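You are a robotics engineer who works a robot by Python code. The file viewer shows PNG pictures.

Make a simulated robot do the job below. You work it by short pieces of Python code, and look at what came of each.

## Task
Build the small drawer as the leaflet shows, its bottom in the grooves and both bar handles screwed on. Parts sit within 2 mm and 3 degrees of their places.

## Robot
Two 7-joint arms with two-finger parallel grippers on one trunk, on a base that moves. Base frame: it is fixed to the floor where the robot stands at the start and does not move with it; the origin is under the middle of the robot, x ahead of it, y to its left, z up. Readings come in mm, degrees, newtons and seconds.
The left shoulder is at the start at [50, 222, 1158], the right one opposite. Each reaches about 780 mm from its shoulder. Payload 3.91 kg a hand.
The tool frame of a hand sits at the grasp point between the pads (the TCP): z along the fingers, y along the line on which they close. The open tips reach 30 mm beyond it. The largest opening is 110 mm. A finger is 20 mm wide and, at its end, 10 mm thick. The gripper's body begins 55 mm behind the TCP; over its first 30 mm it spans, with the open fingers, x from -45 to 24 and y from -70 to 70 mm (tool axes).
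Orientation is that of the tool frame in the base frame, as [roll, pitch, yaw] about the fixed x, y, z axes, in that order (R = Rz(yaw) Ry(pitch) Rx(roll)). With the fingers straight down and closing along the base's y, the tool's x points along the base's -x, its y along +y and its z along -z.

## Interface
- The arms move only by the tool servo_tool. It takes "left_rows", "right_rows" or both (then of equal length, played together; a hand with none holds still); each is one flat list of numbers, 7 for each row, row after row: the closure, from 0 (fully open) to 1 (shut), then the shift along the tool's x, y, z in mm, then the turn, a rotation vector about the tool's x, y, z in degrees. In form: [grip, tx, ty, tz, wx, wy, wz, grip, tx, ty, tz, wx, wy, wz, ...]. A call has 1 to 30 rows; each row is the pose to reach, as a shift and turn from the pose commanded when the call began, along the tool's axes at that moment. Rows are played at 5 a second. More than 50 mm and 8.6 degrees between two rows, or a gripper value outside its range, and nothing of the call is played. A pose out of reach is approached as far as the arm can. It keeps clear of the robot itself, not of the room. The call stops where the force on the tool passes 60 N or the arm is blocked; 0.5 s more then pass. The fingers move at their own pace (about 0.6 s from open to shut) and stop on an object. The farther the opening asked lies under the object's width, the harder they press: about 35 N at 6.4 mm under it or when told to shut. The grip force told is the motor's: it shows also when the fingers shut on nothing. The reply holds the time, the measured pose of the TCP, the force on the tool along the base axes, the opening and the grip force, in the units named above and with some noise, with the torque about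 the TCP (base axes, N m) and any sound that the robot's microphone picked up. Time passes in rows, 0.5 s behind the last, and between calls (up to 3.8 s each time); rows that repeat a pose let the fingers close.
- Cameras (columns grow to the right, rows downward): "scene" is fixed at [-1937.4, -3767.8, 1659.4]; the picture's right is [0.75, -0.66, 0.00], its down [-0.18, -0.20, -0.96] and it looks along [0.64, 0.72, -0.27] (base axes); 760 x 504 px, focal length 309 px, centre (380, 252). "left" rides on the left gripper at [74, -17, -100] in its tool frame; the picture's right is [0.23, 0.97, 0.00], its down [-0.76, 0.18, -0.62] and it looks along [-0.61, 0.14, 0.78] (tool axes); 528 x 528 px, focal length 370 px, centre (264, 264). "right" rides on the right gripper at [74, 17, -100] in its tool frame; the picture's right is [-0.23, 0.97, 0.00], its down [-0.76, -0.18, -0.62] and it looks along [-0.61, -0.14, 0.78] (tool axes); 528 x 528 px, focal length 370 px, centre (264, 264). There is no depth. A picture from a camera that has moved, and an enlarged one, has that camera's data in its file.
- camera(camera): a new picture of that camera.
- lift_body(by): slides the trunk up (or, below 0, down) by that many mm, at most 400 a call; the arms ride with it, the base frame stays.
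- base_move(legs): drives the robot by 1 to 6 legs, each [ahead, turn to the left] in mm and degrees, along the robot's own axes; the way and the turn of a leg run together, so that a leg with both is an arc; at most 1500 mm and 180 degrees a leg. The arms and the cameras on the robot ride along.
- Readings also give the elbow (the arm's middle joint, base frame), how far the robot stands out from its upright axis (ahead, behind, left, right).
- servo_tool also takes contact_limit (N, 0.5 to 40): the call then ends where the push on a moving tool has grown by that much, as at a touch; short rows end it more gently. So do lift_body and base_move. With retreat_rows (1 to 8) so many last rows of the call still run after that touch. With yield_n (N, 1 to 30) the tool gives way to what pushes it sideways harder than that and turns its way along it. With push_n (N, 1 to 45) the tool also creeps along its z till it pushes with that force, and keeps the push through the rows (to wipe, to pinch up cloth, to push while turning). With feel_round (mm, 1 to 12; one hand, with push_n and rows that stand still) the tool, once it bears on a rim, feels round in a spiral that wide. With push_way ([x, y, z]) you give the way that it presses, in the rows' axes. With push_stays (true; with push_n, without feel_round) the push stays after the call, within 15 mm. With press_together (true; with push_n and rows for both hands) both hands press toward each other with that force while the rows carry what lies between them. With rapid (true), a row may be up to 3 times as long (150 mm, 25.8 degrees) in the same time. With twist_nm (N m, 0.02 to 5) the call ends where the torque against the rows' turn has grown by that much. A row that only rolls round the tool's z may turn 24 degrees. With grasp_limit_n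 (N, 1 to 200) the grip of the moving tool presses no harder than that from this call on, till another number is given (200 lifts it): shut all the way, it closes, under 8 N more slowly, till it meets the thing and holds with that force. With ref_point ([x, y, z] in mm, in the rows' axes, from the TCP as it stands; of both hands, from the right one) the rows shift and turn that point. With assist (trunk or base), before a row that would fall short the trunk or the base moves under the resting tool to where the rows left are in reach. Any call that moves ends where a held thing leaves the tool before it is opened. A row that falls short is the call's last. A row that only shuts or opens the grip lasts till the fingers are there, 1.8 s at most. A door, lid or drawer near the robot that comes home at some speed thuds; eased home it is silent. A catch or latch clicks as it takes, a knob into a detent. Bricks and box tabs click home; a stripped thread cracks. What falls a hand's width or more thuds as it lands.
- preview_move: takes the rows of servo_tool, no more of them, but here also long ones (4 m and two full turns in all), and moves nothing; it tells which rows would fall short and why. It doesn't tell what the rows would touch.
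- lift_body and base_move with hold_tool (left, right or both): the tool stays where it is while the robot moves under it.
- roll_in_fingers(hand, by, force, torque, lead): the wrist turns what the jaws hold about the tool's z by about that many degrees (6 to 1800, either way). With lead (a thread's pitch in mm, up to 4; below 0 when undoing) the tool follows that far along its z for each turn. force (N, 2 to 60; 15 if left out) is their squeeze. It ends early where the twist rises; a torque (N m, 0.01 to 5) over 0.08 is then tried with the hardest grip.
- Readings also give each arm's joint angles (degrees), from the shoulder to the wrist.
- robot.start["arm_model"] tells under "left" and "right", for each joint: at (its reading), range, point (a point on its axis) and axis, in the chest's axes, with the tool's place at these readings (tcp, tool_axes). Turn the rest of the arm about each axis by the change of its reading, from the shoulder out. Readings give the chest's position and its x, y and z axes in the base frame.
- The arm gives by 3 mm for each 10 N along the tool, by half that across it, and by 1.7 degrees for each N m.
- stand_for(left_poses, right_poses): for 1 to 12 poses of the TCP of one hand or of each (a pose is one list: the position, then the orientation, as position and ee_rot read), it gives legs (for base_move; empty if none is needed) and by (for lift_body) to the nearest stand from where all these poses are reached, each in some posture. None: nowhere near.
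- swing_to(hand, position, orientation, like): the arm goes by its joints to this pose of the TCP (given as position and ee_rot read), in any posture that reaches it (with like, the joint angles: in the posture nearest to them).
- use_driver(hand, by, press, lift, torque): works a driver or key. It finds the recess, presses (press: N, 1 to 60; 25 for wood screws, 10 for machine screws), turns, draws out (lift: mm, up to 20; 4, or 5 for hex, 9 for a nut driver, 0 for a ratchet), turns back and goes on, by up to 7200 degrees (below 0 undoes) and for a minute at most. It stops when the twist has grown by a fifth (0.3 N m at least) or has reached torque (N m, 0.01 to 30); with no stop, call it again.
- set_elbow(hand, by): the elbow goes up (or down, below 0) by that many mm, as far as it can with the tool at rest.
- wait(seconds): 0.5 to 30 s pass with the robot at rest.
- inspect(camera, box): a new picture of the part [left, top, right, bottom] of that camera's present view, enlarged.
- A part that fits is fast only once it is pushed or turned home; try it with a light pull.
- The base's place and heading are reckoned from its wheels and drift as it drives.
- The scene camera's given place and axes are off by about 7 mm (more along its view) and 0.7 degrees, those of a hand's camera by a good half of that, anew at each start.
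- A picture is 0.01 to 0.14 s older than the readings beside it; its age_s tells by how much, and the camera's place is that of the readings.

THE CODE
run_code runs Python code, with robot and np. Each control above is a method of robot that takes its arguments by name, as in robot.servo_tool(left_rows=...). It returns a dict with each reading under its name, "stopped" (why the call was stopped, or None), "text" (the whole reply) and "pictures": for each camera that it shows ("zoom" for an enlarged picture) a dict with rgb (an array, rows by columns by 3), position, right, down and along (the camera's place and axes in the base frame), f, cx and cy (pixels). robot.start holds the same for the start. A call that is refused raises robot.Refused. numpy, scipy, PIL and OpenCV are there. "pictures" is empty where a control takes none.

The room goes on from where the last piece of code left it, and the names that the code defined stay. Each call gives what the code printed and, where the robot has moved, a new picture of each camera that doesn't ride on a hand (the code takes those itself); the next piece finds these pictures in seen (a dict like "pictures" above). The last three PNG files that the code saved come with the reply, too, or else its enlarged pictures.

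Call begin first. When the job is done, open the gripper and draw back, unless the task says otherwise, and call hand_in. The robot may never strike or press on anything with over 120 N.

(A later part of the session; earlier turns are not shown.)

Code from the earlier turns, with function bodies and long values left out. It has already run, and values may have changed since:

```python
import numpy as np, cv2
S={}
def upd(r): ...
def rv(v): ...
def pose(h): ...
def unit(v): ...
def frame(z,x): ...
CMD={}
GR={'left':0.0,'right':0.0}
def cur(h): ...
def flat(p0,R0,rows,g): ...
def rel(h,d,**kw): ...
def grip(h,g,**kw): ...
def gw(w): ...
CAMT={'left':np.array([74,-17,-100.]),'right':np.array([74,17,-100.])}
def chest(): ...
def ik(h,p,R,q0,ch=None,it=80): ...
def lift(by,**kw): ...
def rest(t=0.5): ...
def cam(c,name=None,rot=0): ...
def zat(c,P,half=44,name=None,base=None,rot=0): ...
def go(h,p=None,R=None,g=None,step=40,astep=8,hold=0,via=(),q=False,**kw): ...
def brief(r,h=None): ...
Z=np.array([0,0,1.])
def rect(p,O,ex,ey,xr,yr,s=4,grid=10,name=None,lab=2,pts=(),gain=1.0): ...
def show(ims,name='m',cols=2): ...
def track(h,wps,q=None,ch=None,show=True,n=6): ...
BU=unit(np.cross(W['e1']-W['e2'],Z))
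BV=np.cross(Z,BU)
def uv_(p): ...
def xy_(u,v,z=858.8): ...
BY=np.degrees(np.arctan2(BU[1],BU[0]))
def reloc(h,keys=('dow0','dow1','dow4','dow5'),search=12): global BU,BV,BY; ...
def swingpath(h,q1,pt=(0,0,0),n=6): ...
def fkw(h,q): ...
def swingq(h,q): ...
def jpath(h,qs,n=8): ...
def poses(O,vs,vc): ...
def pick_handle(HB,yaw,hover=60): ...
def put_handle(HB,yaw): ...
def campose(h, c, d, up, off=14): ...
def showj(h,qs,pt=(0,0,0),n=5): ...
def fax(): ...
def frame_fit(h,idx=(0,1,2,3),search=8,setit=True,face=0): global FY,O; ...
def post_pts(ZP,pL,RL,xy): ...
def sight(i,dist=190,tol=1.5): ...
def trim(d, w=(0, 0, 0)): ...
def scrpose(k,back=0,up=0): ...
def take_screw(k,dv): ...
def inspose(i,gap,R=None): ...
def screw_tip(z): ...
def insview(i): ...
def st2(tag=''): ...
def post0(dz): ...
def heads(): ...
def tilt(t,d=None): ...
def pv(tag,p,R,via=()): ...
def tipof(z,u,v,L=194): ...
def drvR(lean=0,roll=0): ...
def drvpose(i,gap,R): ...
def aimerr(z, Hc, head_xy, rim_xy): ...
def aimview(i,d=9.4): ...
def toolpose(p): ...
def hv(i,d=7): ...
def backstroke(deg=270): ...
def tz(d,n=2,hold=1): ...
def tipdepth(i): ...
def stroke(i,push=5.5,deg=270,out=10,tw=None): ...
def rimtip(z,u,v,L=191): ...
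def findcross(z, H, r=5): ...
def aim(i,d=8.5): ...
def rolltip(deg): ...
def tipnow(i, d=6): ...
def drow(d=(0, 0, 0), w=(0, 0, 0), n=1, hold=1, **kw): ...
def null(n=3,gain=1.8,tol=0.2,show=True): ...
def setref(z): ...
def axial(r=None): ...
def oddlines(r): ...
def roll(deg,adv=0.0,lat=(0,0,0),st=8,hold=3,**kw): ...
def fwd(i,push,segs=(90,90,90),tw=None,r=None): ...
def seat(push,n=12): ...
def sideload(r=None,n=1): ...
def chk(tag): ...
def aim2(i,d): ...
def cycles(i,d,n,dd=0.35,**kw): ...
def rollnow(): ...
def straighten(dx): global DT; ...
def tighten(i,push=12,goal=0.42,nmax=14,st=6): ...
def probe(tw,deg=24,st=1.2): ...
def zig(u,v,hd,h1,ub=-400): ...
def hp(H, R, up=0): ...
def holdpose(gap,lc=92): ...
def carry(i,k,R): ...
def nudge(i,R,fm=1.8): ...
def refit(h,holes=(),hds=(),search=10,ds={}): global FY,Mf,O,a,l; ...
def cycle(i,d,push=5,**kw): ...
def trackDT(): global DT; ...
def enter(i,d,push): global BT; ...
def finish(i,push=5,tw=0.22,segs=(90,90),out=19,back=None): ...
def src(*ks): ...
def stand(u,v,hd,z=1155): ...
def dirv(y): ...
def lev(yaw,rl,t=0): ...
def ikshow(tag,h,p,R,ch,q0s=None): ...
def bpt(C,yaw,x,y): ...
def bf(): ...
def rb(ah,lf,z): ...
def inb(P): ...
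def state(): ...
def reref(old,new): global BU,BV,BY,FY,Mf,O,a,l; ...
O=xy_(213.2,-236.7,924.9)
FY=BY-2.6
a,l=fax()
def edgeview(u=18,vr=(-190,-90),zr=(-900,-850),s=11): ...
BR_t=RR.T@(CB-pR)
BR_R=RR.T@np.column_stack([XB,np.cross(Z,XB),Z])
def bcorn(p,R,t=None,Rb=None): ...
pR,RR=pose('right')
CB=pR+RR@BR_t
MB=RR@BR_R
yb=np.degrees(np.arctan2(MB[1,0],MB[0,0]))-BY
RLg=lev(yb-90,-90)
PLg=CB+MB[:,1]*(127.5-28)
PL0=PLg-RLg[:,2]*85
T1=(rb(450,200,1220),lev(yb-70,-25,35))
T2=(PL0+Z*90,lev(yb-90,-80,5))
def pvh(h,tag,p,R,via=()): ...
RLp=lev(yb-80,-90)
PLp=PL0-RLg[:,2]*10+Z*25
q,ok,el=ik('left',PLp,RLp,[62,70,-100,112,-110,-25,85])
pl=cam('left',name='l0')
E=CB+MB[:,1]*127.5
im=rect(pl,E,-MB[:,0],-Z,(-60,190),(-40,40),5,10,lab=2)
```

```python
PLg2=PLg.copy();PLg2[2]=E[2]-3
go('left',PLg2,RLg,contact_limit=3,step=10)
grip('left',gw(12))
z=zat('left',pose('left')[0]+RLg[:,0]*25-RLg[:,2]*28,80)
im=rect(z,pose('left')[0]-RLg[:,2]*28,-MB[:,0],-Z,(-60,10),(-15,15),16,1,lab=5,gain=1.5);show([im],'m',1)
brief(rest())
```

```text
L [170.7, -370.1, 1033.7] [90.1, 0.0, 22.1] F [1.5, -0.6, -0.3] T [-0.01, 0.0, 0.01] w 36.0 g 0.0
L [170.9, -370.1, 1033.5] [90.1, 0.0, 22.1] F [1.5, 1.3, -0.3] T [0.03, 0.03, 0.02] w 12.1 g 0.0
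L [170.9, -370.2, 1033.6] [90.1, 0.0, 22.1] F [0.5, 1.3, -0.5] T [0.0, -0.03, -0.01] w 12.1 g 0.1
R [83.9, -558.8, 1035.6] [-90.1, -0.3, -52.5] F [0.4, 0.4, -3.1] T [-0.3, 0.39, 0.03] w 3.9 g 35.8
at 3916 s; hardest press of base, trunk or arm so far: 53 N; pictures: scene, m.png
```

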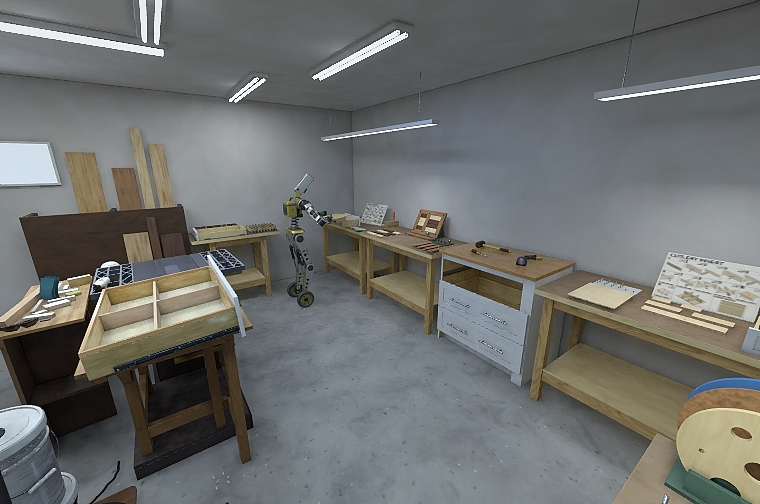

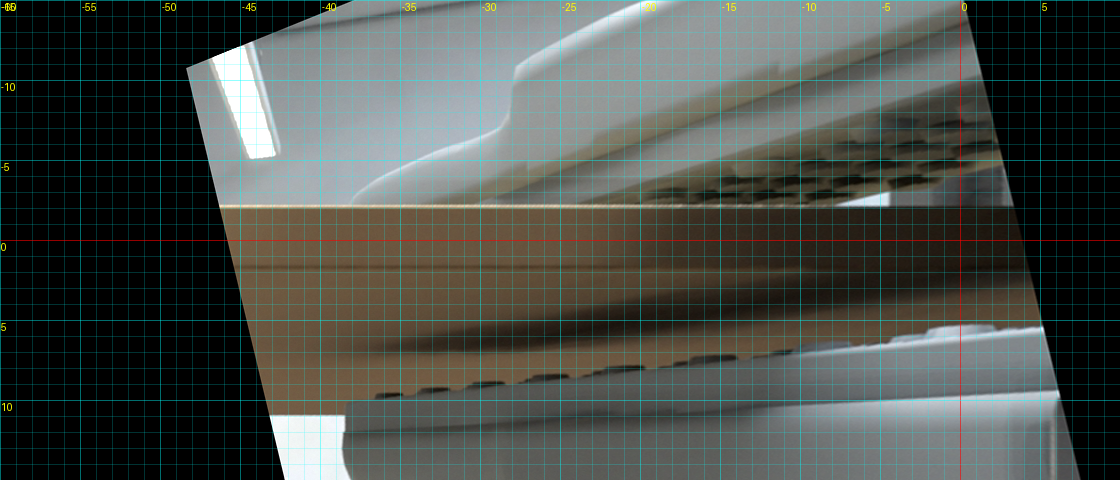

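```python
grip('left',1.0,grasp_limit_n=18);r=grip('left',1.0,grasp_limit_n=200);brief(rest())
pL,RL=pose('left');pR,RR=pose('right');CB=pR+RR@BR_t;MB=RR@BR_R
print('board in left tool',(RL.T@(CB-pL)).round(1),(RL.T@MB).round(3))
if S['left_gripper_width']>3 and S['left_gripper_width']<5:
    grip('right',gw(24));brief(rest(1.0))
    rel('right',-RR[:,2]*85,contact_limit=3,step=10);brief(rest(1.0));state()
pr=cam('right',name='r0');pl=cam('left',name='l0')
```

```text
L [170.4, -369.6, 1033.8] [89.8, 0.1, 22.0] F [0.2, -0.7, 0.2] T [-0.06, -0.04, -0.07] w 3.8 g 17.2
L [171.9, -369.2, 1035.7] [90.0, 0.1, 22.0] F [0.4, -0.4, 1.0] T [-0.3, -0.01, -0.09] w 3.8 g 34.5
L [171.9, -369.2, 1035.6] [90.0, 0.1, 22.0] F [0.0, 0.1, 1.0] T [-0.35, 0.04, -0.14] w 3.8 g 35.6
R [84.3, -557.5, 1035.5] [-90.1, -0.1, -52.3] F [0.2, 0.2, -4.2] T [-0.2, 0.44, 0.21] w 3.9 g 35.5
board in left tool [-1.6 -0.4 98.8] [[ 1.   -0.   -0.  ]
 [ 0.   -0.01  1.  ]
 [-0.   -1.   -0.01]]
R [84.6, -557.6, 1035.2] [-90.1, -0.1, -52.3] F [-0.6, -0.4, 0.6] T [0.03, -0.03, -0.01] w 24.1 g 0.1
L [170.5, -370.7, 1033.9] [90.8, -0.1, 22.2] F [0.6, 0.5, -0.2] T [0.32, 0.1, -0.01] w 3.8 g 34.9
R [84.5, -558.8, 1035.0] [-90.1, -0.1, -52.3] F [-0.2, 0.9, 0.0] T [-0.02, -0.01, 0.04] w 24.1 g 0.1
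R [15.6, -610.0, 1036.3] [-90.0, -0.5, -52.3] F [-0.5, 0.3, 0.3] T [0.02, 0.01, -0.02] w 24.1 g 0.1
L [170.5, -370.7, 1033.9] [90.8, -0.1, 22.2] F [0.4, 0.5, -0.4] T [0.3, 0.1, 0.01] w 3.8 g 34.9
R [15.3, -609.8, 1036.2] [-90.0, -0.5, -52.3] F [-1.2, 0.0, 0.7] T [0.0, 0.01, -0.02] w 24.1 g 0.1
base uv [-671. -467.] hd -1.7 chest 1227 out [501.0, 293.0, 531.0, 578.0]
  left tcp uv [-201.  -385.1] 1033.9 rel [ 467.   95. 1034.] elbow rel [ 205.  462. 1158.] q [68, 58, -101, 107, -126, -24, 104]
  right tcp uv [-332.5 -638. ] 1036.2 rel [ 343. -161. 1036.] elbow rel [  53. -512. 1147.] q [-7, 77, -39, 135, -102, -24, 59]
at 3925 s; hardest press of base, trunk or arm so far: 53 N; pictures: scene, r0.png, l0.png
```

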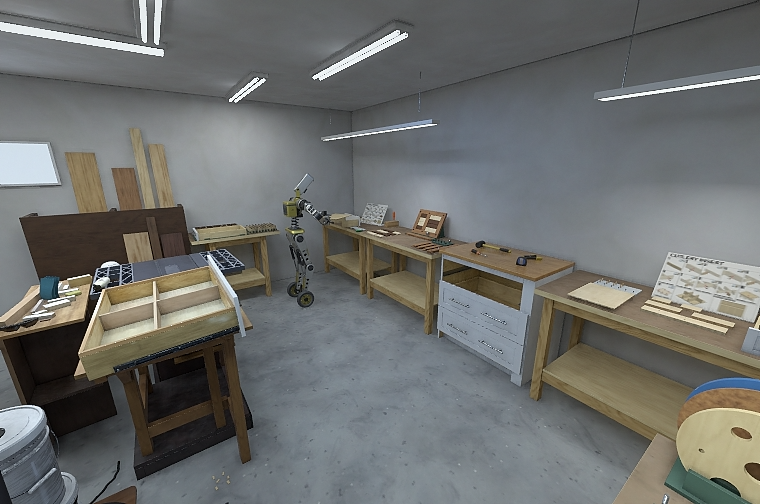

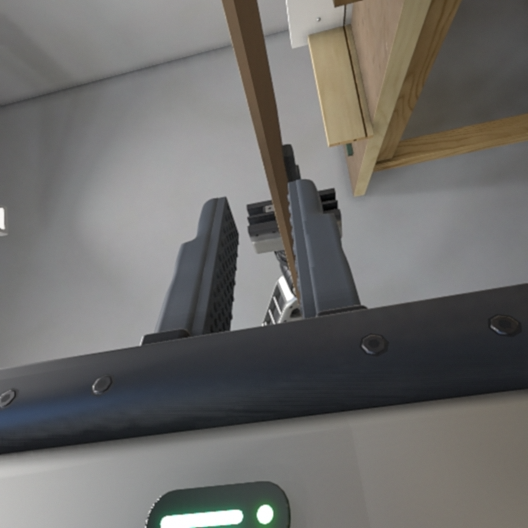

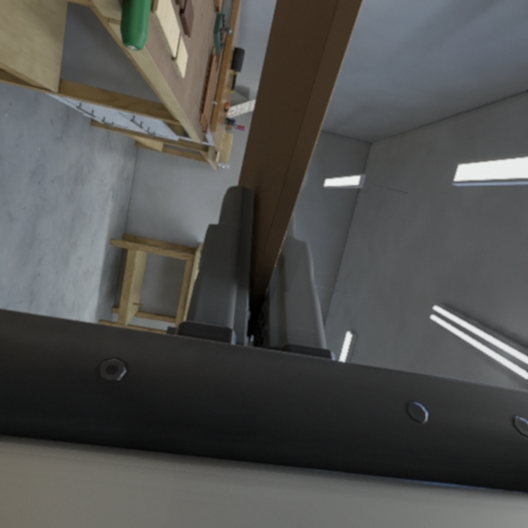

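```python
BL_t=np.array([-1.6,0,98.8])
def boardpose(gap,dl=0,z=872.8,dyaw=0,pitch=0.7,rl=0):
    R=lev(FY-BY+dyaw,-90+rl,-pitch);Fm=O-a*(245+gap)+l*dl;Fm[2]=z
    return Fm-R@(BL_t+[0,0,127.5]),R
T=boardpose(45,z=1034)
track('left',[T]);pvh('left','x',*T)
go('left',*T,step=25,astep=5);state()
MR=O-a*245-l*178;ML=O-a*245+l*178;MR[2]=ML[2]=872.8
c=xy_(-230,-400,1130)
TR=campose('right',c,unit((MR+ML)/2+a*30-c),Z,off=16)
print(inb(TR[0]))
o=ikshow('look','right',*TR,chest(),q0s=([60,50,-80,120,-110,50,70],[30,50,-60,120,-110,40,70],[90,40,-90,110,-110,50,60],[20,30,-40,120,-40,-40,-80]))
```

```text
[  86. -188. 1031.] m4 [ 12.  79. -68. 140. -63. -71.  24.] [-173.   89. 1153.]
x : every row is in reach
L [85.9, -189.6, 1031.4] [89.8, -0.2, 81.6] F [-0.2, 0.0, 1.1] T [0.05, 0.33, 0.01] w 3.8 g 34.8
base uv [-671. -467.] hd -1.7 chest 1230 out [395.0, 293.0, 572.0, 577.0]
  left tcp uv [-302.6 -213. ] 1031.4 rel [ 361.  264. 1031.] elbow rel [  78.  508. 1158.] q [22, 79, -79, 140, -63, -72, 25]
  right tcp uv [-332.4 -637.9] 1036.4 rel [ 343. -161. 1036.] elbow rel [  51. -512. 1149.] q [-7, 77, -40, 135, -103, -24, 60]
[ 473.  129. 1020.]
look right 
     m33 [  54.   10.  -77.  101.    7.  -57. -125.] elbow uv [-389. -734.] 1059
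at 3929 s; hardest press of base, trunk or arm so far: 53 N; pictures: scene
```

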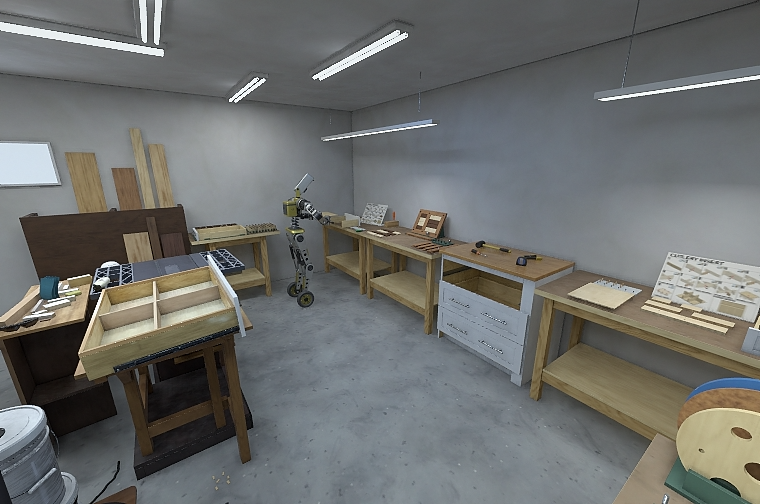

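```python
lift(-70)
T=boardpose(45);pvh('left','x',*T)
go('left',*T,step=15,contact_limit=3)
def camat(h,c,R): return np.array(c,float)-R@CAMT[h],R
TR=camat('right',xy_(-235,-575,880),lev(15,90));print(uv_(TR[0]),inb(TR[0]))
V1=(TR[0]-BV*50-BU*60+Z*50,lev(25,90))
track('right',[V1,TR]);pvh('right','x',*TR,via=[V1])
go('right',*TR,via=[V1],g=gw(100));state()
pr=cam('right',name='r0',rot=90)
```

```text
L [87.8, -189.7, 961.9] [89.7, -0.2, 81.6] F [-0.4, -0.2, 0.0] T [0.03, 0.33, 0.01] w 3.8 g 35.3
R [17.6, -610.1, 966.5] [-90.0, -0.6, -52.3] F [0.6, -0.1, -0.8] T [-0.03, -0.03, -0.03] w 24.1 g 0.1
chest [-306.8, -408.6, 1159.1] [-401.0, 81.0]
x : every row is in reach
L [85.1, -187.7, 870.1] [89.7, 0.2, 82.0] F [-1.2, 0.6, 0.3] T [0.05, 0.31, -0.03] w 3.8 g 34.8
[-157.56 -477.64] [513.   4. 897.]
    [ 140. -511.  947.] m12 [ 21.  36. -59. 119. -45. -38. -11.] [-207. -808.  929.]
    [ 205. -467.  897.] m36 [ 22.  16. -58.  96. -58. -41.  -6.] [-173. -715.  894.]
x : every row is in reach
R [203.0, -465.8, 898.0] [-89.6, 0.0, -80.7] F [-0.1, 0.2, 0.1] T [-0.02, 0.05, -0.02] w 100.5 g 0.2
base uv [-671. -467.] hd -1.7 chest 1159 out [546.0, 293.0, 554.0, 355.0]
  left tcp uv [-303.3 -211.4] 870.2 rel [360. 266. 870.] elbow rel [  89.  489. 1035.] q [18, 68, -84, 122, -73, -74, 33]
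  right tcp uv [-159.5 -476.7] 898.0 rel [511.   5. 898.] elbow rel [ 169. -292.  896.] q [23, 16, -60, 96, -58, -42, -5]
at 3936 s; hardest press of base, trunk or arm so far: 53 N; pictures: scene, r0.png
```

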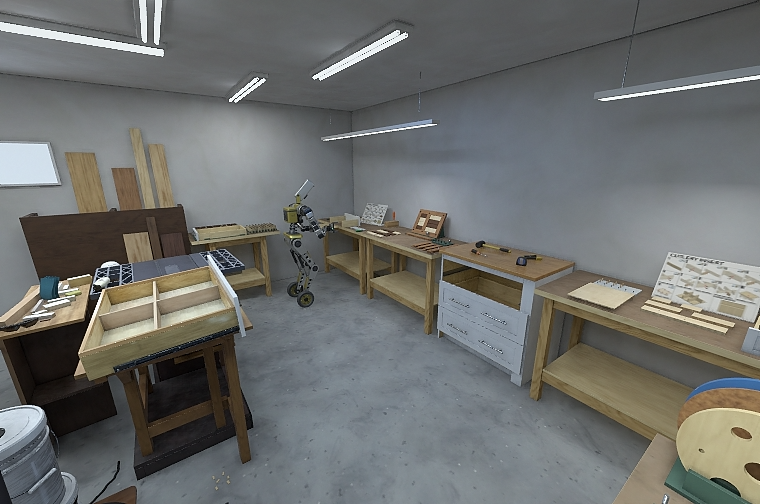

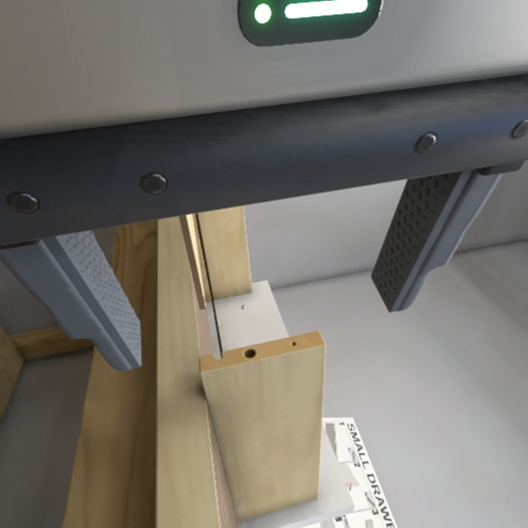

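```python
def vview(h,P,xr=(-30,30),zr=(-20,15),s=14,half=44,gain=1.3,base=None):
    z=zat(h,P,half,base=base);d=unit((P-z['position'])*[1,1,0]);ex=np.cross(d,Z)
    return z,rect(z,P,ex,-Z,xr,zr,s,1 if s>=14 else 5,lab=5 if s>=14 else 2,gain=gain)
b=cam('right')
zA,im1=vview('right',MR+Z*20,(-70,30),(-50,45),8,80,base=b)
zB,im2=vview('right',ML+Z*20,(-60,90),(-50,45),6,60,base=b)
show([im1,im2],'m',2)
```

```text
at 3936 s; hardest press of base, trunk or arm so far: 53 N; pictures: m.png
```

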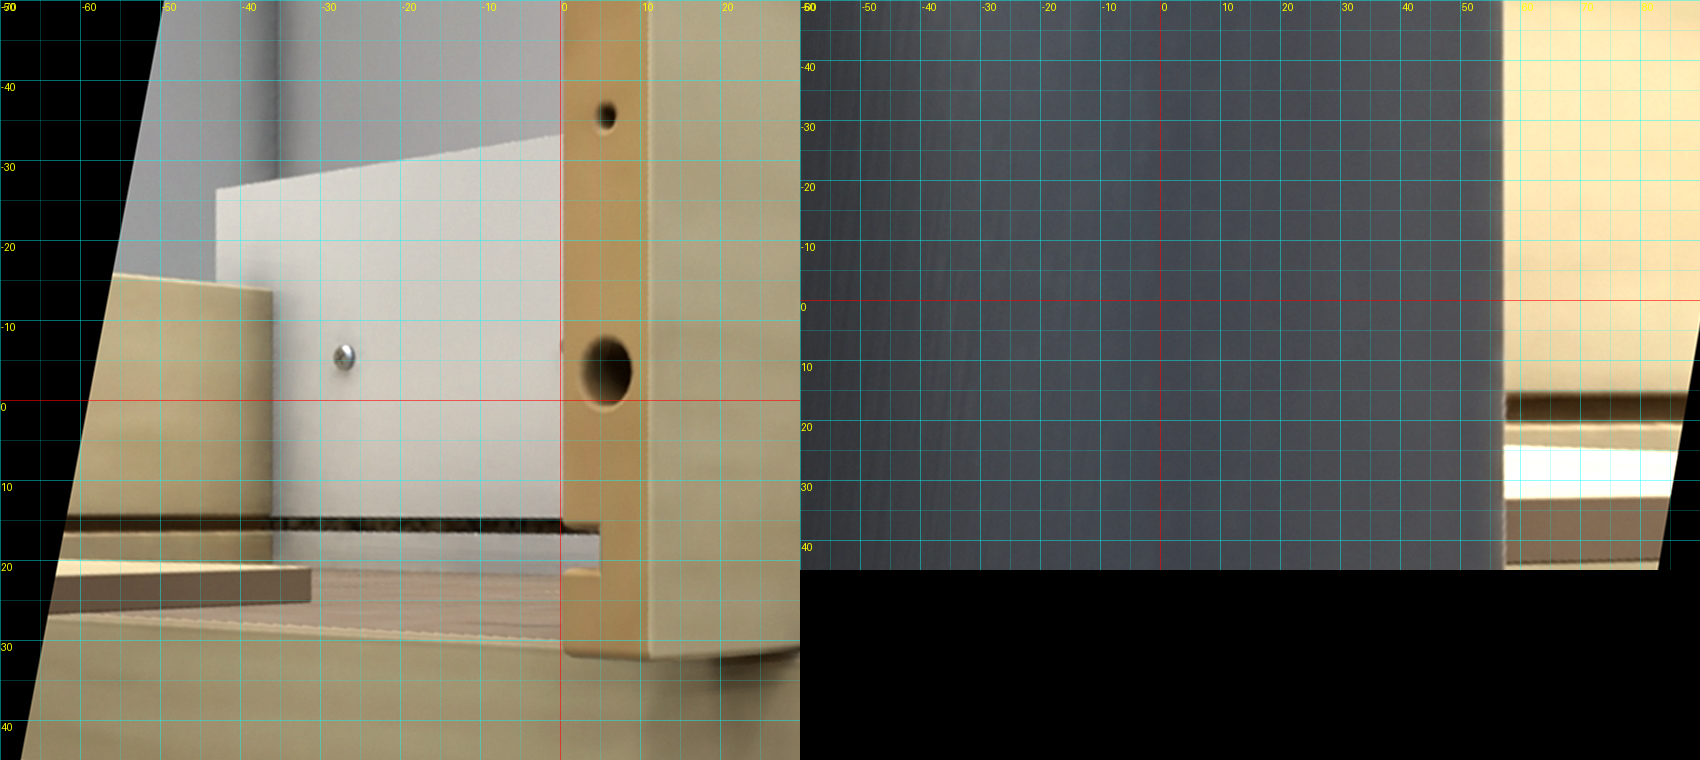

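```python
trimL=lambda d,w=(0,0,0),ref=(0,0,0),n=1,hold=2,**kw: hrow('left',d,w,ref,n,hold,**kw)
def hrow(h,d=(0,0,0),w=(0,0,0),ref=(0,0,0),n=1,hold=2,q=False,**kw):
    # shift d and turn w (base axes) of the point ref (tool axes)
    R=pose(h)[1];dt=R.T@np.array(d,float);wt=R.T@np.array(w,float);rows=[]
    for k in list(range(1,n+1))+[n]*hold: rows+=[GR[h]]+[float(x) for x in dt*k/n]+[float(x) for x in wt*k/n]
    if np.any(ref): kw['ref_point']=[float(x) for x in ref]
    r=upd(getattr(robot,'servo_tool')(**{h+'_rows':rows},**kw));CMD.pop(h,None)
    if not q or oddlines(r): brief(r,h)
    return r
TRlev=TR
trimL(Z*4.5)
def lookat(h,c,P,off=15,roll=0):
    d=unit(P-c);up=unit(Z-d*d[2]);R=frame(d,up)@rv([0,0,roll])@rv([0,off,0]);return camat(h,c,R)
E1=lookat('right',xy_(-215,-370,1055),MR);E2=lookat('right',xy_(-190,-250,1055),ML)
V=(TRlev[0]+Z*90,lev(10,45,15))
track('right',[V,E1,E2]);pvh('right','x',*E2,via=[V,E1]);print(E1[0][2],E2[0][2])
```

```text
L [85.8, -188.9, 873.9] [89.7, 0.1, 82.0] F [0.6, 0.5, -0.2] T [0.05, 0.27, 0.01] w 3.8 g 35.2
    [ 205. -467.  987.] m33 [ 46.  19. -68. 111. -16. -73. -69.] [ -85. -740.  964.]
    [ 209. -352.  940.] m10 [ 58. -13. -80.  76.  -5. -96. -95.] [ -32. -581. 1010.]
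    [ 231. -176.  951.] m6 [  67.  -17.  -90.   58.   12.  -27. -119.] [ -16. -563. 1051.]
x : every row is in reach
940.4154373127562 951.4786746168309
at 3937 s; hardest press of base, trunk or arm so far: 53 N; pictures: scene
```

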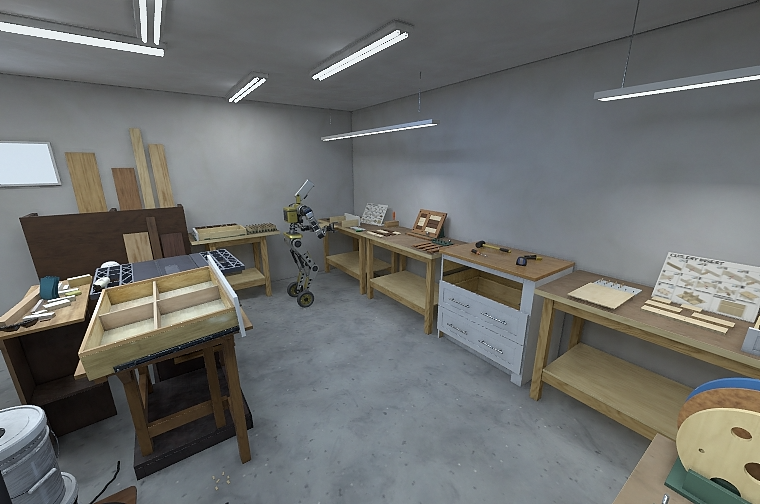

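```python
E1=lookat('right',xy_(-190,-445,1060),MR-a*15);E2=lookat('right',xy_(-150,-340,1060),ML-a*15)
track('right',[V,E1,E2]);print(E1[0][2],E2[0][2],uv_(E1[0]),uv_(E2[0]))
go('right',*E1,via=[V],g=gw(100))
def topview(h,P,z,xr=(-25,25),yr=(-20,60),s=10,half=60):
    rest();zz=zat(h,P,half);Q=P.copy();Q[2]=z
    return zz,rect(zz,Q,-l,-a,xr,yr,s,1 if s>=14 else 5,lab=5 if s>=14 else 2,gain=1.2)
z1,im1=topview('right',MR-a*20,876.5)
go('right',*E2)
z2,im2=topview('right',ML-a*20,876.5)
show([im2,im1],'m',2);pr=cam('right',name='r0')
```

```text
[ 205. -467.  987.] m33 [ 46.  19. -68. 111. -16. -73. -69.] [ -85. -740.  964.]
    [ 205. -408.  940.] m34 [  64.   13.  -82.  100.   18.  -74. -111.] [ -26. -714. 1034.]
    [ 244. -255.  962.] m21 [  82.   -2. -108.   64.   46.    5. -137.] [   9. -643. 1110.]
940.2090740501101 961.5038043709775 [-163.03 -418.77] [-138.84 -262.93]
R [203.9, -407.5, 940.4] [179.9, -52.0, 12.2] F [-0.2, 0.0, 0.9] T [0.01, 0.02, 0.01] w 100.5 g 0.0
R [245.2, -254.4, 963.7] [-178.9, -74.1, 62.6] F [-0.3, -0.2, 0.9] T [-0.01, 0.0, -0.01] w 100.5 g 0.1
at 3943 s; hardest press of base, trunk or arm so far: 53 N; pictures: scene, m.png, r0.png
```

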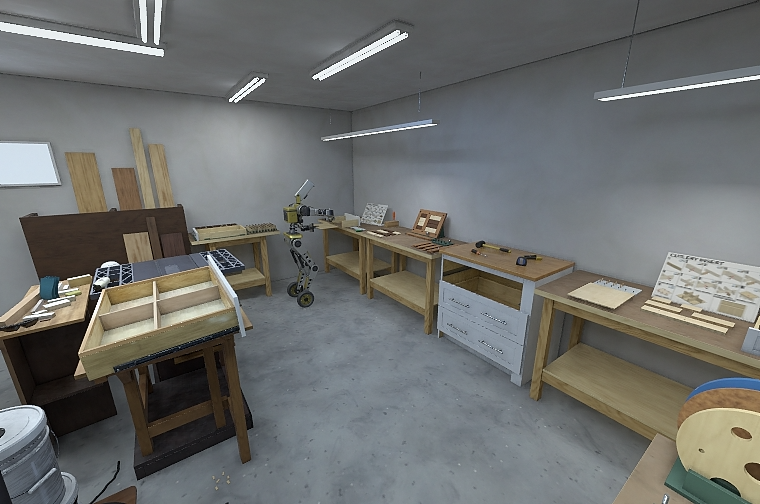

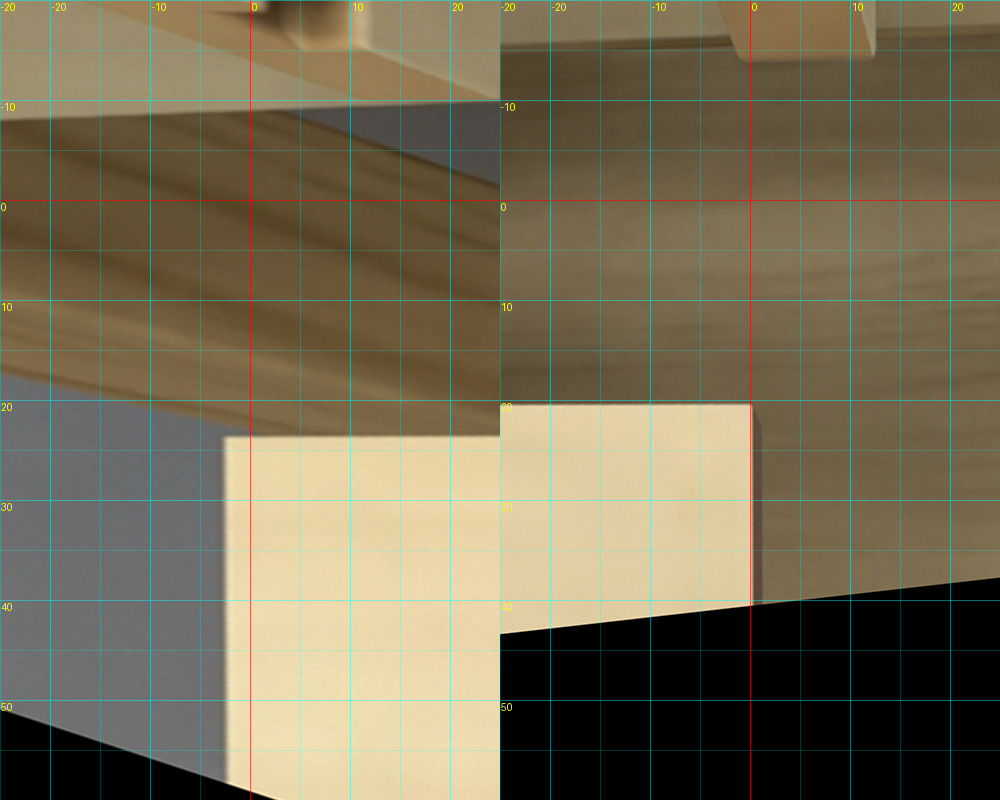

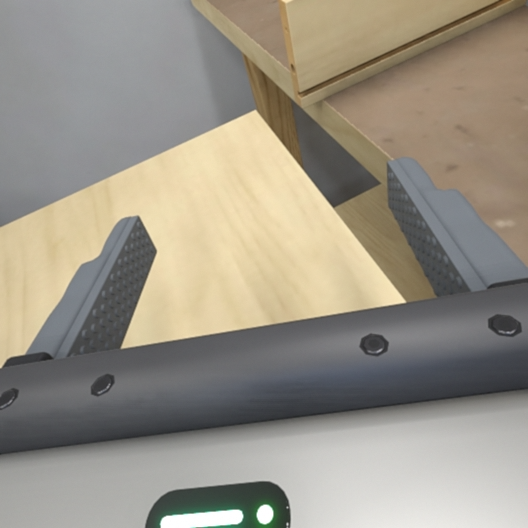

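```python
def tv(zz,P,z,xr=(-25,25),yr=(-45,30),s=11):
    Q=P.copy();Q[2]=z
    return rect(zz,Q,-l,-a,xr,yr,s,1 if s>=14 else 5,lab=5 if s>=14 else 2,gain=1.2)
show([tv(z2,ML-a*20,876.5,(-30,30)),tv(z1,MR-a*20,876.5,(-30,30))],'m',2)
```

```text
at 3943 s; hardest press of base, trunk or arm so far: 53 N; pictures: m.png
```

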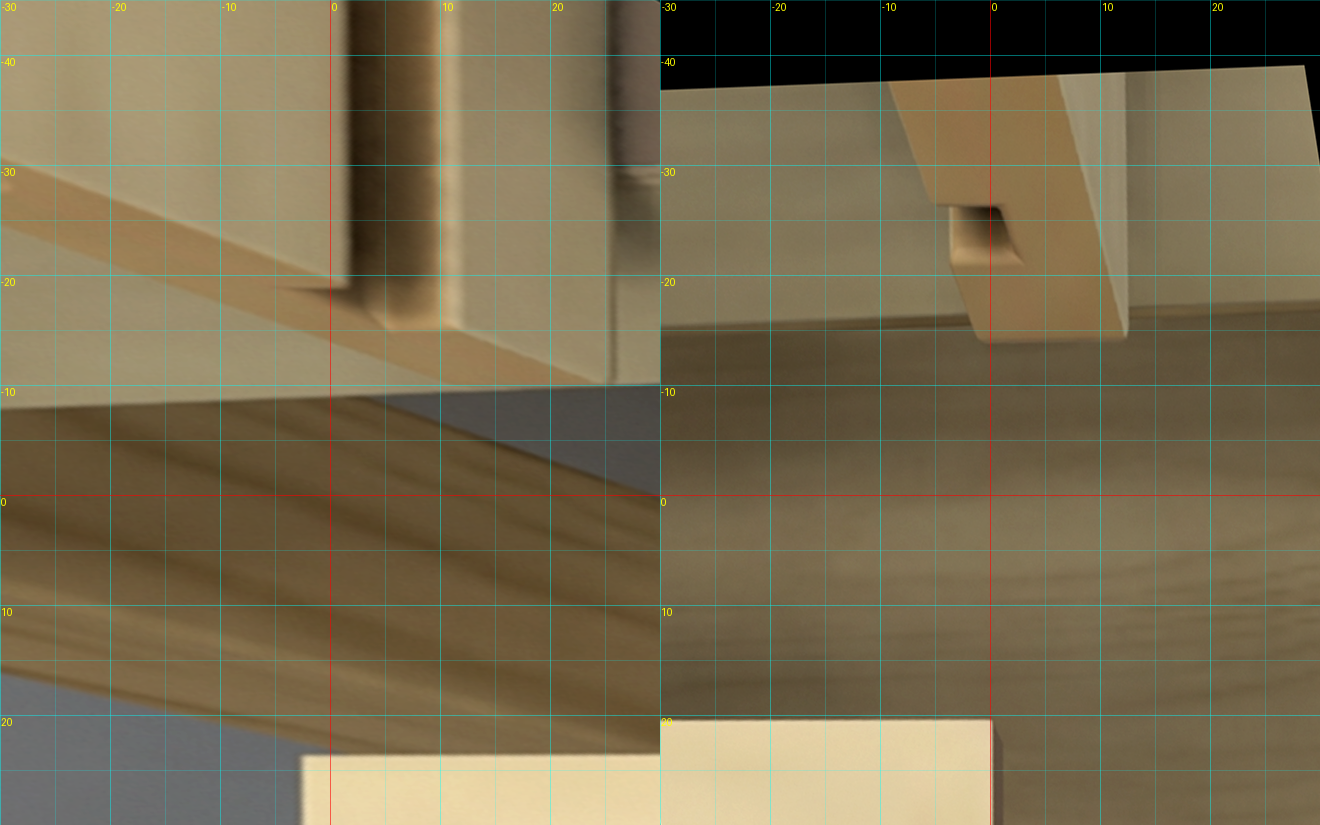

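```python
RC=O-a*245+a*2.65+l*1.85;FY+=1.2;a,l=fax();Mf=np.array([a,l,Z]);O=RC+a*245
MR=O-a*245-l*178;ML=O-a*245+l*178;MR[2]=ML[2]=874
FRT=BL_t+[0,0,127.5]
KR=camat('right',xy_(-225,-452,940),lev(0,90));KL=camat('right',xy_(-130,-350,940),lev(52,90))
track('right',[(KL[0]+Z*25,lev(55,45,8)),KL,KR])
go('right',*KL,via=[(KL[0]+Z*25,lev(55,45,8))],g=gw(50))
trimL(a*39+l*0.6,w=Z*0.67,ref=FRT,n=6,contact_limit=2.5)
def viewL(s=22):
    rest();z=zat('right',ML,44);return z,rect(z,ML-l*3,a,-Z,(-14,12),(-10,10),s,1,lab=2,gain=1.1)
def viewR(s=22):
    rest();z=zat('right',MR,44);return z,rect(z,MR,-l,-Z,(-14,12),(-10,10),s,1,lab=2,gain=1.1)
zl,im1=viewL();go('right',*KR);zr_,im2=viewR();show([im1,im2],'m',2)
print(Mf@(zl['position']-ML),Mf@(zr_['position']-MR))
```

```text
[ 260. -219.  982.] m10 [  50.  -13.  -60.   61.   29.  -16. -127.] [ -50. -580.  984.]
    [ 260. -219.  957.] m6 [  41.  -17.  -52.   55.   46.   -4. -113.] [ -81. -555.  957.]
    [ 247. -371.  957.] m0 [ 18. -23. -39.  76. -81. -43. -20.] [-173. -519.  908.]
R [261.1, -219.8, 956.9] [-90.0, 0.2, -43.4] F [-0.4, 0.3, -0.1] T [-0.04, 0.02, -0.01] w 49.8 g 0.0
L [123.7, -194.4, 874.0] [89.7, -0.1, 82.4] F [0.2, -0.2, 0.2] T [0.01, 0.31, -0.01] w 3.8 g 34.8
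R [245.2, -372.5, 958.1] [-90.3, -0.1, -95.5] F [0.3, -0.6, 0.7] T [-0.03, 0.01, 0.02] w 49.8 g 0.1
[ -99.41 -311.24   65.03] [-197.    -59.04   65.56]
at 3953 s; hardest press of base, trunk or arm so far: 53 N; pictures: scene, m.png
```

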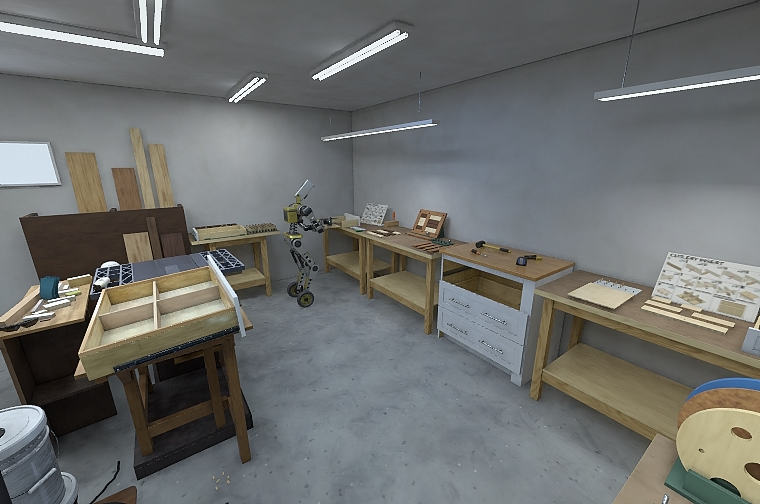

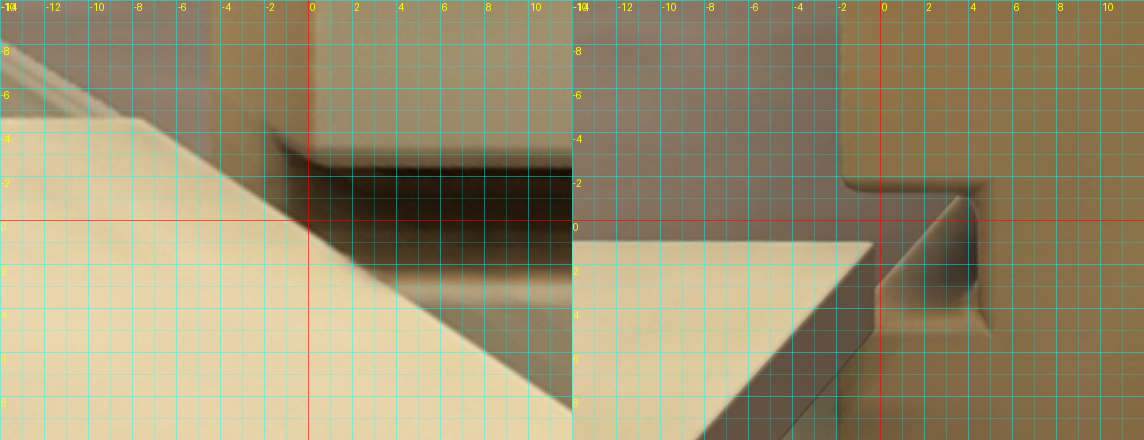

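```python
trimL(a*3-l*1.5-Z*1.1,w=-a*0.215+l*0.12,ref=FRT,n=2,contact_limit=2.5)
zr_,im2=viewR();go('right',*KL);zl,im1=viewL();show([im1,im2],'m',2);brief(rest(),'left')
```

```text
L [125.8, -197.3, 872.8] [89.8, 0.3, 82.5] F [-0.8, -0.2, -0.2] T [0.02, 0.31, 0.02] w 3.8 g 34.9
R [260.3, -219.0, 956.9] [-90.1, 0.2, -43.4] F [-0.4, 0.6, -0.6] T [-0.01, -0.01, -0.03] w 49.8 g 0.0
L [125.7, -197.2, 872.7] [89.8, 0.3, 82.5] F [0.2, 0.0, -0.2] T [0.03, 0.32, -0.03] w 3.8 g 35.1
at 3957 s; hardest press of base, trunk or arm so far: 53 N; pictures: scene, m.png
```

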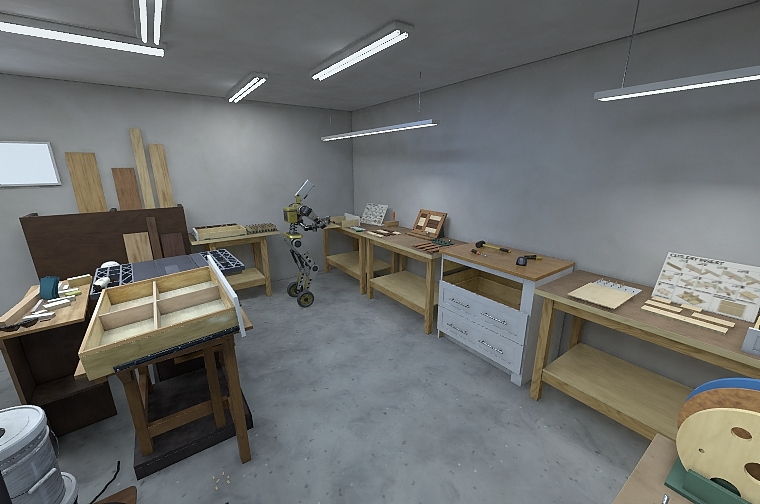

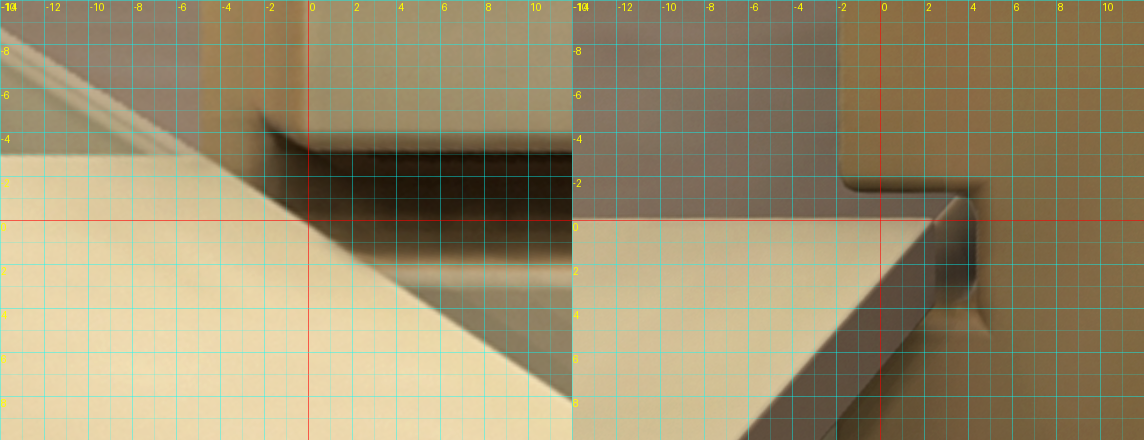

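```python
trimL((0,0,0),w=a*0.12,ref=FRT,n=1)
r=trimL(a*14,n=7,contact_limit=2.5)
zl,im1=viewL();go('right',*KR);zr_,im2=viewR();show([im1,im2],'m',2);brief(rest(),'left')
```

```text
L [127.1, -196.7, 875.7] [89.8, 0.2, 82.5] F [0.4, -0.6, 0.2] T [0.07, 0.3, 0.02] w 3.8 g 34.9
L [131.0, -197.1, 874.2] [90.0, 0.2, 82.2] F [-1.2, -0.4, -0.3] T [0.1, 0.23, -0.02] w 3.8 g 35.0
   >> stopped in row 5 (left hand): the force on the tool changed by as much as was asked; the commanded pose now lies on the row's line, as far along as the tool got
R [248.6, -372.8, 957.8] [-90.4, -0.2, -95.4] F [1.1, -0.6, -0.6] T [0.0, 0.01, 0.0] w 49.8 g 0.0
L [128.9, -197.6, 874.5] [90.0, 0.1, 82.8] F [1.3, -0.2, 0.4] T [0.04, 0.3, -0.01] w 3.8 g 34.9
at 3962 s; hardest press of base, trunk or arm so far: 53 N; pictures: scene, m.png
```

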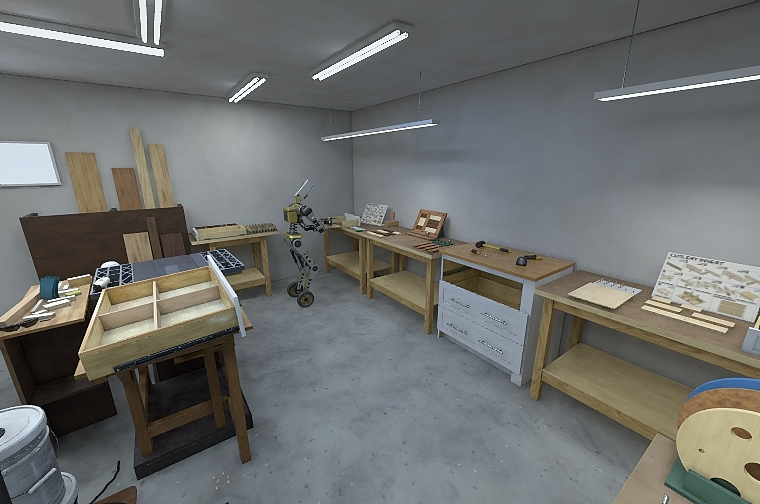

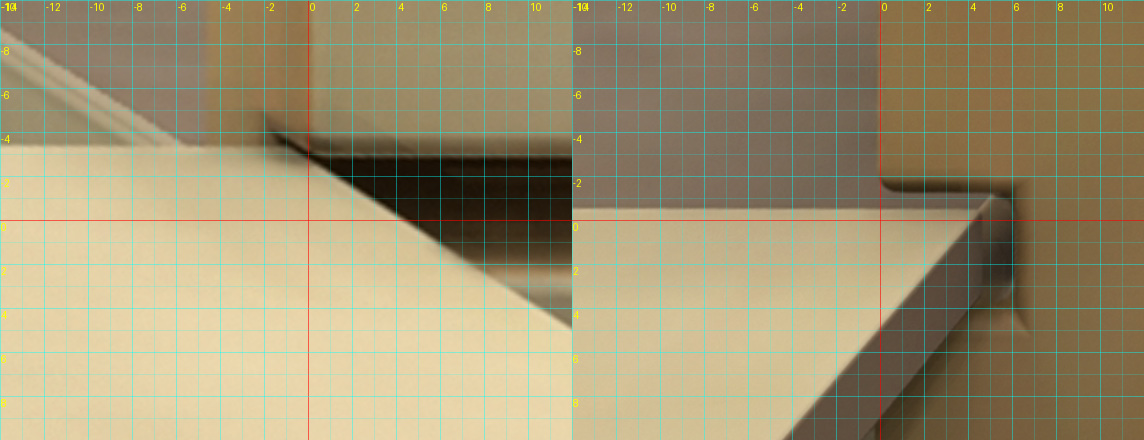

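```python
r=trimL(a*10,n=10,contact_limit=3.0)
zr_,im2=viewR();go('right',*KL);zl,im1=viewL();show([im1,im2],'m',2);brief(rest(),'left')
```

```text
L [140.3, -198.9, 873.4] [90.0, 0.1, 82.8] F [-0.3, -0.9, -0.2] T [0.04, 0.33, -0.02] w 3.8 g 34.9
R [260.4, -220.3, 957.0] [-90.1, 0.2, -43.3] F [0.0, 0.4, 0.0] T [0.01, -0.03, -0.01] w 49.8 g 0.1
L [140.2, -198.8, 873.3] [90.0, 0.0, 82.6] F [0.1, 0.5, -0.1] T [0.01, 0.27, -0.01] w 3.8 g 35.4
at 3969 s; hardest press of base, trunk or arm so far: 53 N; pictures: scene, m.png
```

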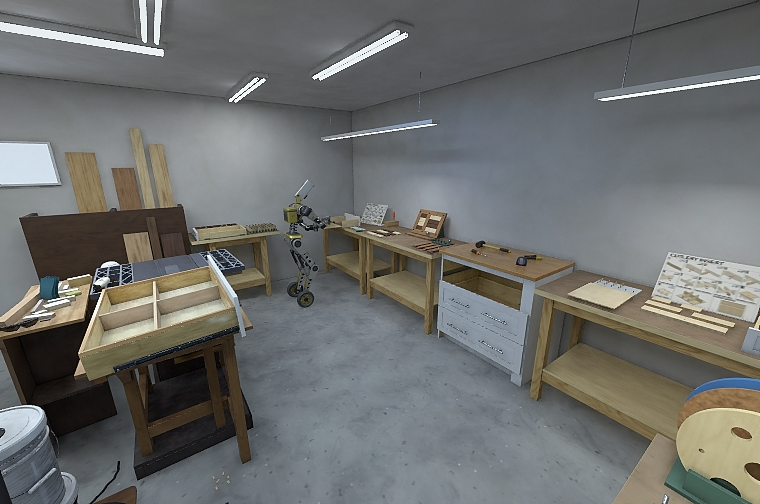

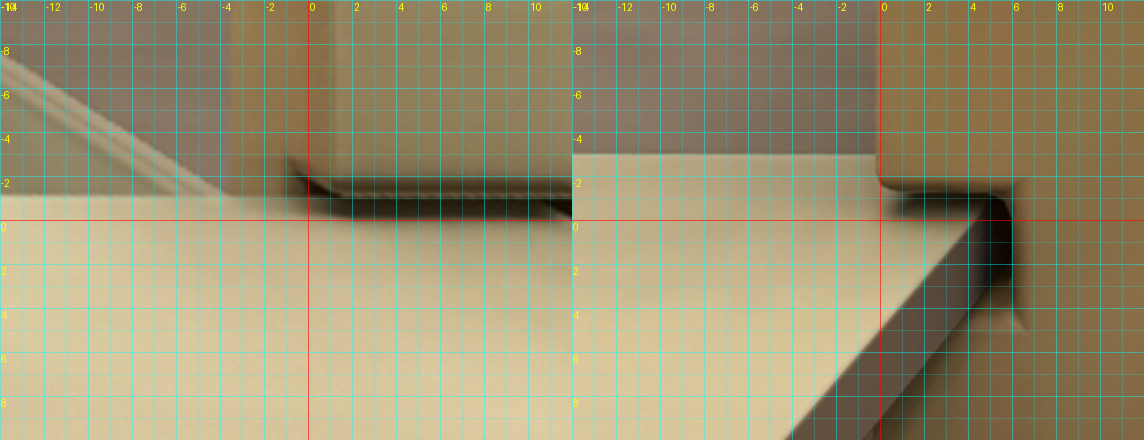

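```python
go('right',*KR)
trimL(a*20,w=Z*0.3,ref=FRT,n=10,contact_limit=3.5)
ims=[viewR(16)[1]]
for k in range(3):
    r=trimL(a*30,n=10,contact_limit=3.5);ims.append(viewR(16)[1]);print('   depth',(Mf@(pose('left')[0]-O)+[245+226.3,0,0]).round(1))
    if r['stopped']: break
show(ims,'m',2)
```

```text
R [246.5, -370.7, 956.1] [-90.5, 0.0, -95.3] F [-0.3, 0.3, 0.3] T [-0.01, 0.0, -0.02] w 49.8 g 0.1
L [160.4, -201.4, 872.6] [89.4, 0.2, 82.6] F [0.0, -0.2, -0.8] T [0.1, 0.3, -0.21] w 3.8 g 34.5
L [191.4, -205.2, 872.8] [89.4, 0.1, 82.7] F [-0.7, 0.1, 0.4] T [0.06, 0.32, -0.09] w 3.8 g 34.6
   depth [ 59.    1.4 -52.1]
L [221.7, -210.8, 871.7] [89.5, 0.2, 82.8] F [-1.4, -1.0, -0.9] T [0.09, 0.3, -0.08] w 3.8 g 34.6
   depth [ 89.7  -0.5 -53.2]
L [244.3, -211.5, 873.5] [90.0, 0.0, 82.7] F [0.6, -0.8, -0.5] T [0.02, 0.24, -0.11] w 3.8 g 35.4
   >> stopped in row 10 (left hand): the force on the tool changed by as much as was asked; the commanded pose now lies on the row's line, as far along as the tool got
   depth [112.3   1.1 -51.6]
at 3983 s; hardest press of base, trunk or arm so far: 53 N; pictures: scene, m.png
```

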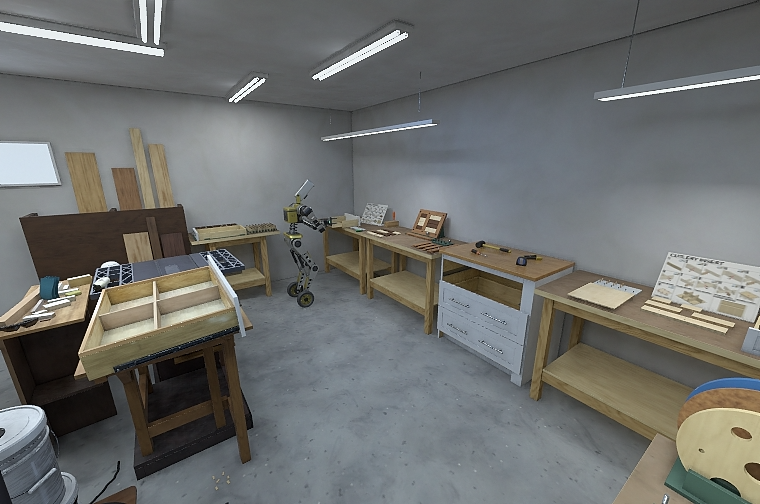

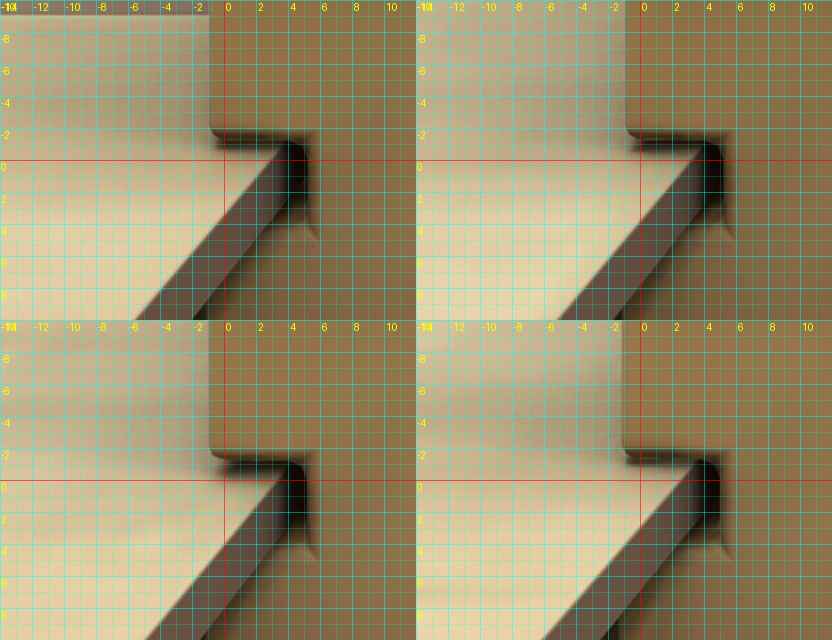

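```python
ims=[]
def depth(): return (Mf@(pose('left')[0]-O)+[245+226.3,0,0]).round(1)
r=trimL(a*24-l*0.7,n=8,contact_limit=4.5);print(depth())
for k in range(4):
    rem=-36-uv_(pose('left')[0])[0]
    if rem<2: break
    r=trimL(a*min(30,rem),n=10,contact_limit=4.5);ims.append(viewR(16)[1]);print('   depth',depth(),uv_(pose('left')[0]))
    if r['stopped']: break
show(ims,'m',2)
```

```text
L [269.4, -216.3, 871.7] [89.7, 0.1, 83.3] F [0.0, -0.8, 0.0] T [0.14, 0.36, -0.04] w 3.8 g 34.7
[137.7  -0.2 -53.2]
L [297.1, -219.9, 871.8] [89.7, 0.1, 83.3] F [1.2, 0.0, 1.5] T [0.12, 0.28, -0.04] w 3.8 g 35.2
   depth [165.7  -0.5 -53.1] [ -89.44 -222.85]
L [327.2, -223.5, 873.7] [89.8, 0.1, 83.2] F [0.4, -0.4, 0.0] T [0.14, 0.43, -0.02] w 3.8 g 35.0
   depth [195.9  -0.4 -51.3] [ -59.24 -223.55]
L [351.4, -227.2, 874.7] [89.8, 0.1, 83.2] F [0.1, -0.7, 0.6] T [0.16, 0.49, -0.01] w 3.8 g 34.6
   depth [220.6  -1.  -50.1] [ -34.51 -224.68]
at 3995 s; hardest press of base, trunk or arm so far: 53 N; pictures: scene, m.png
```

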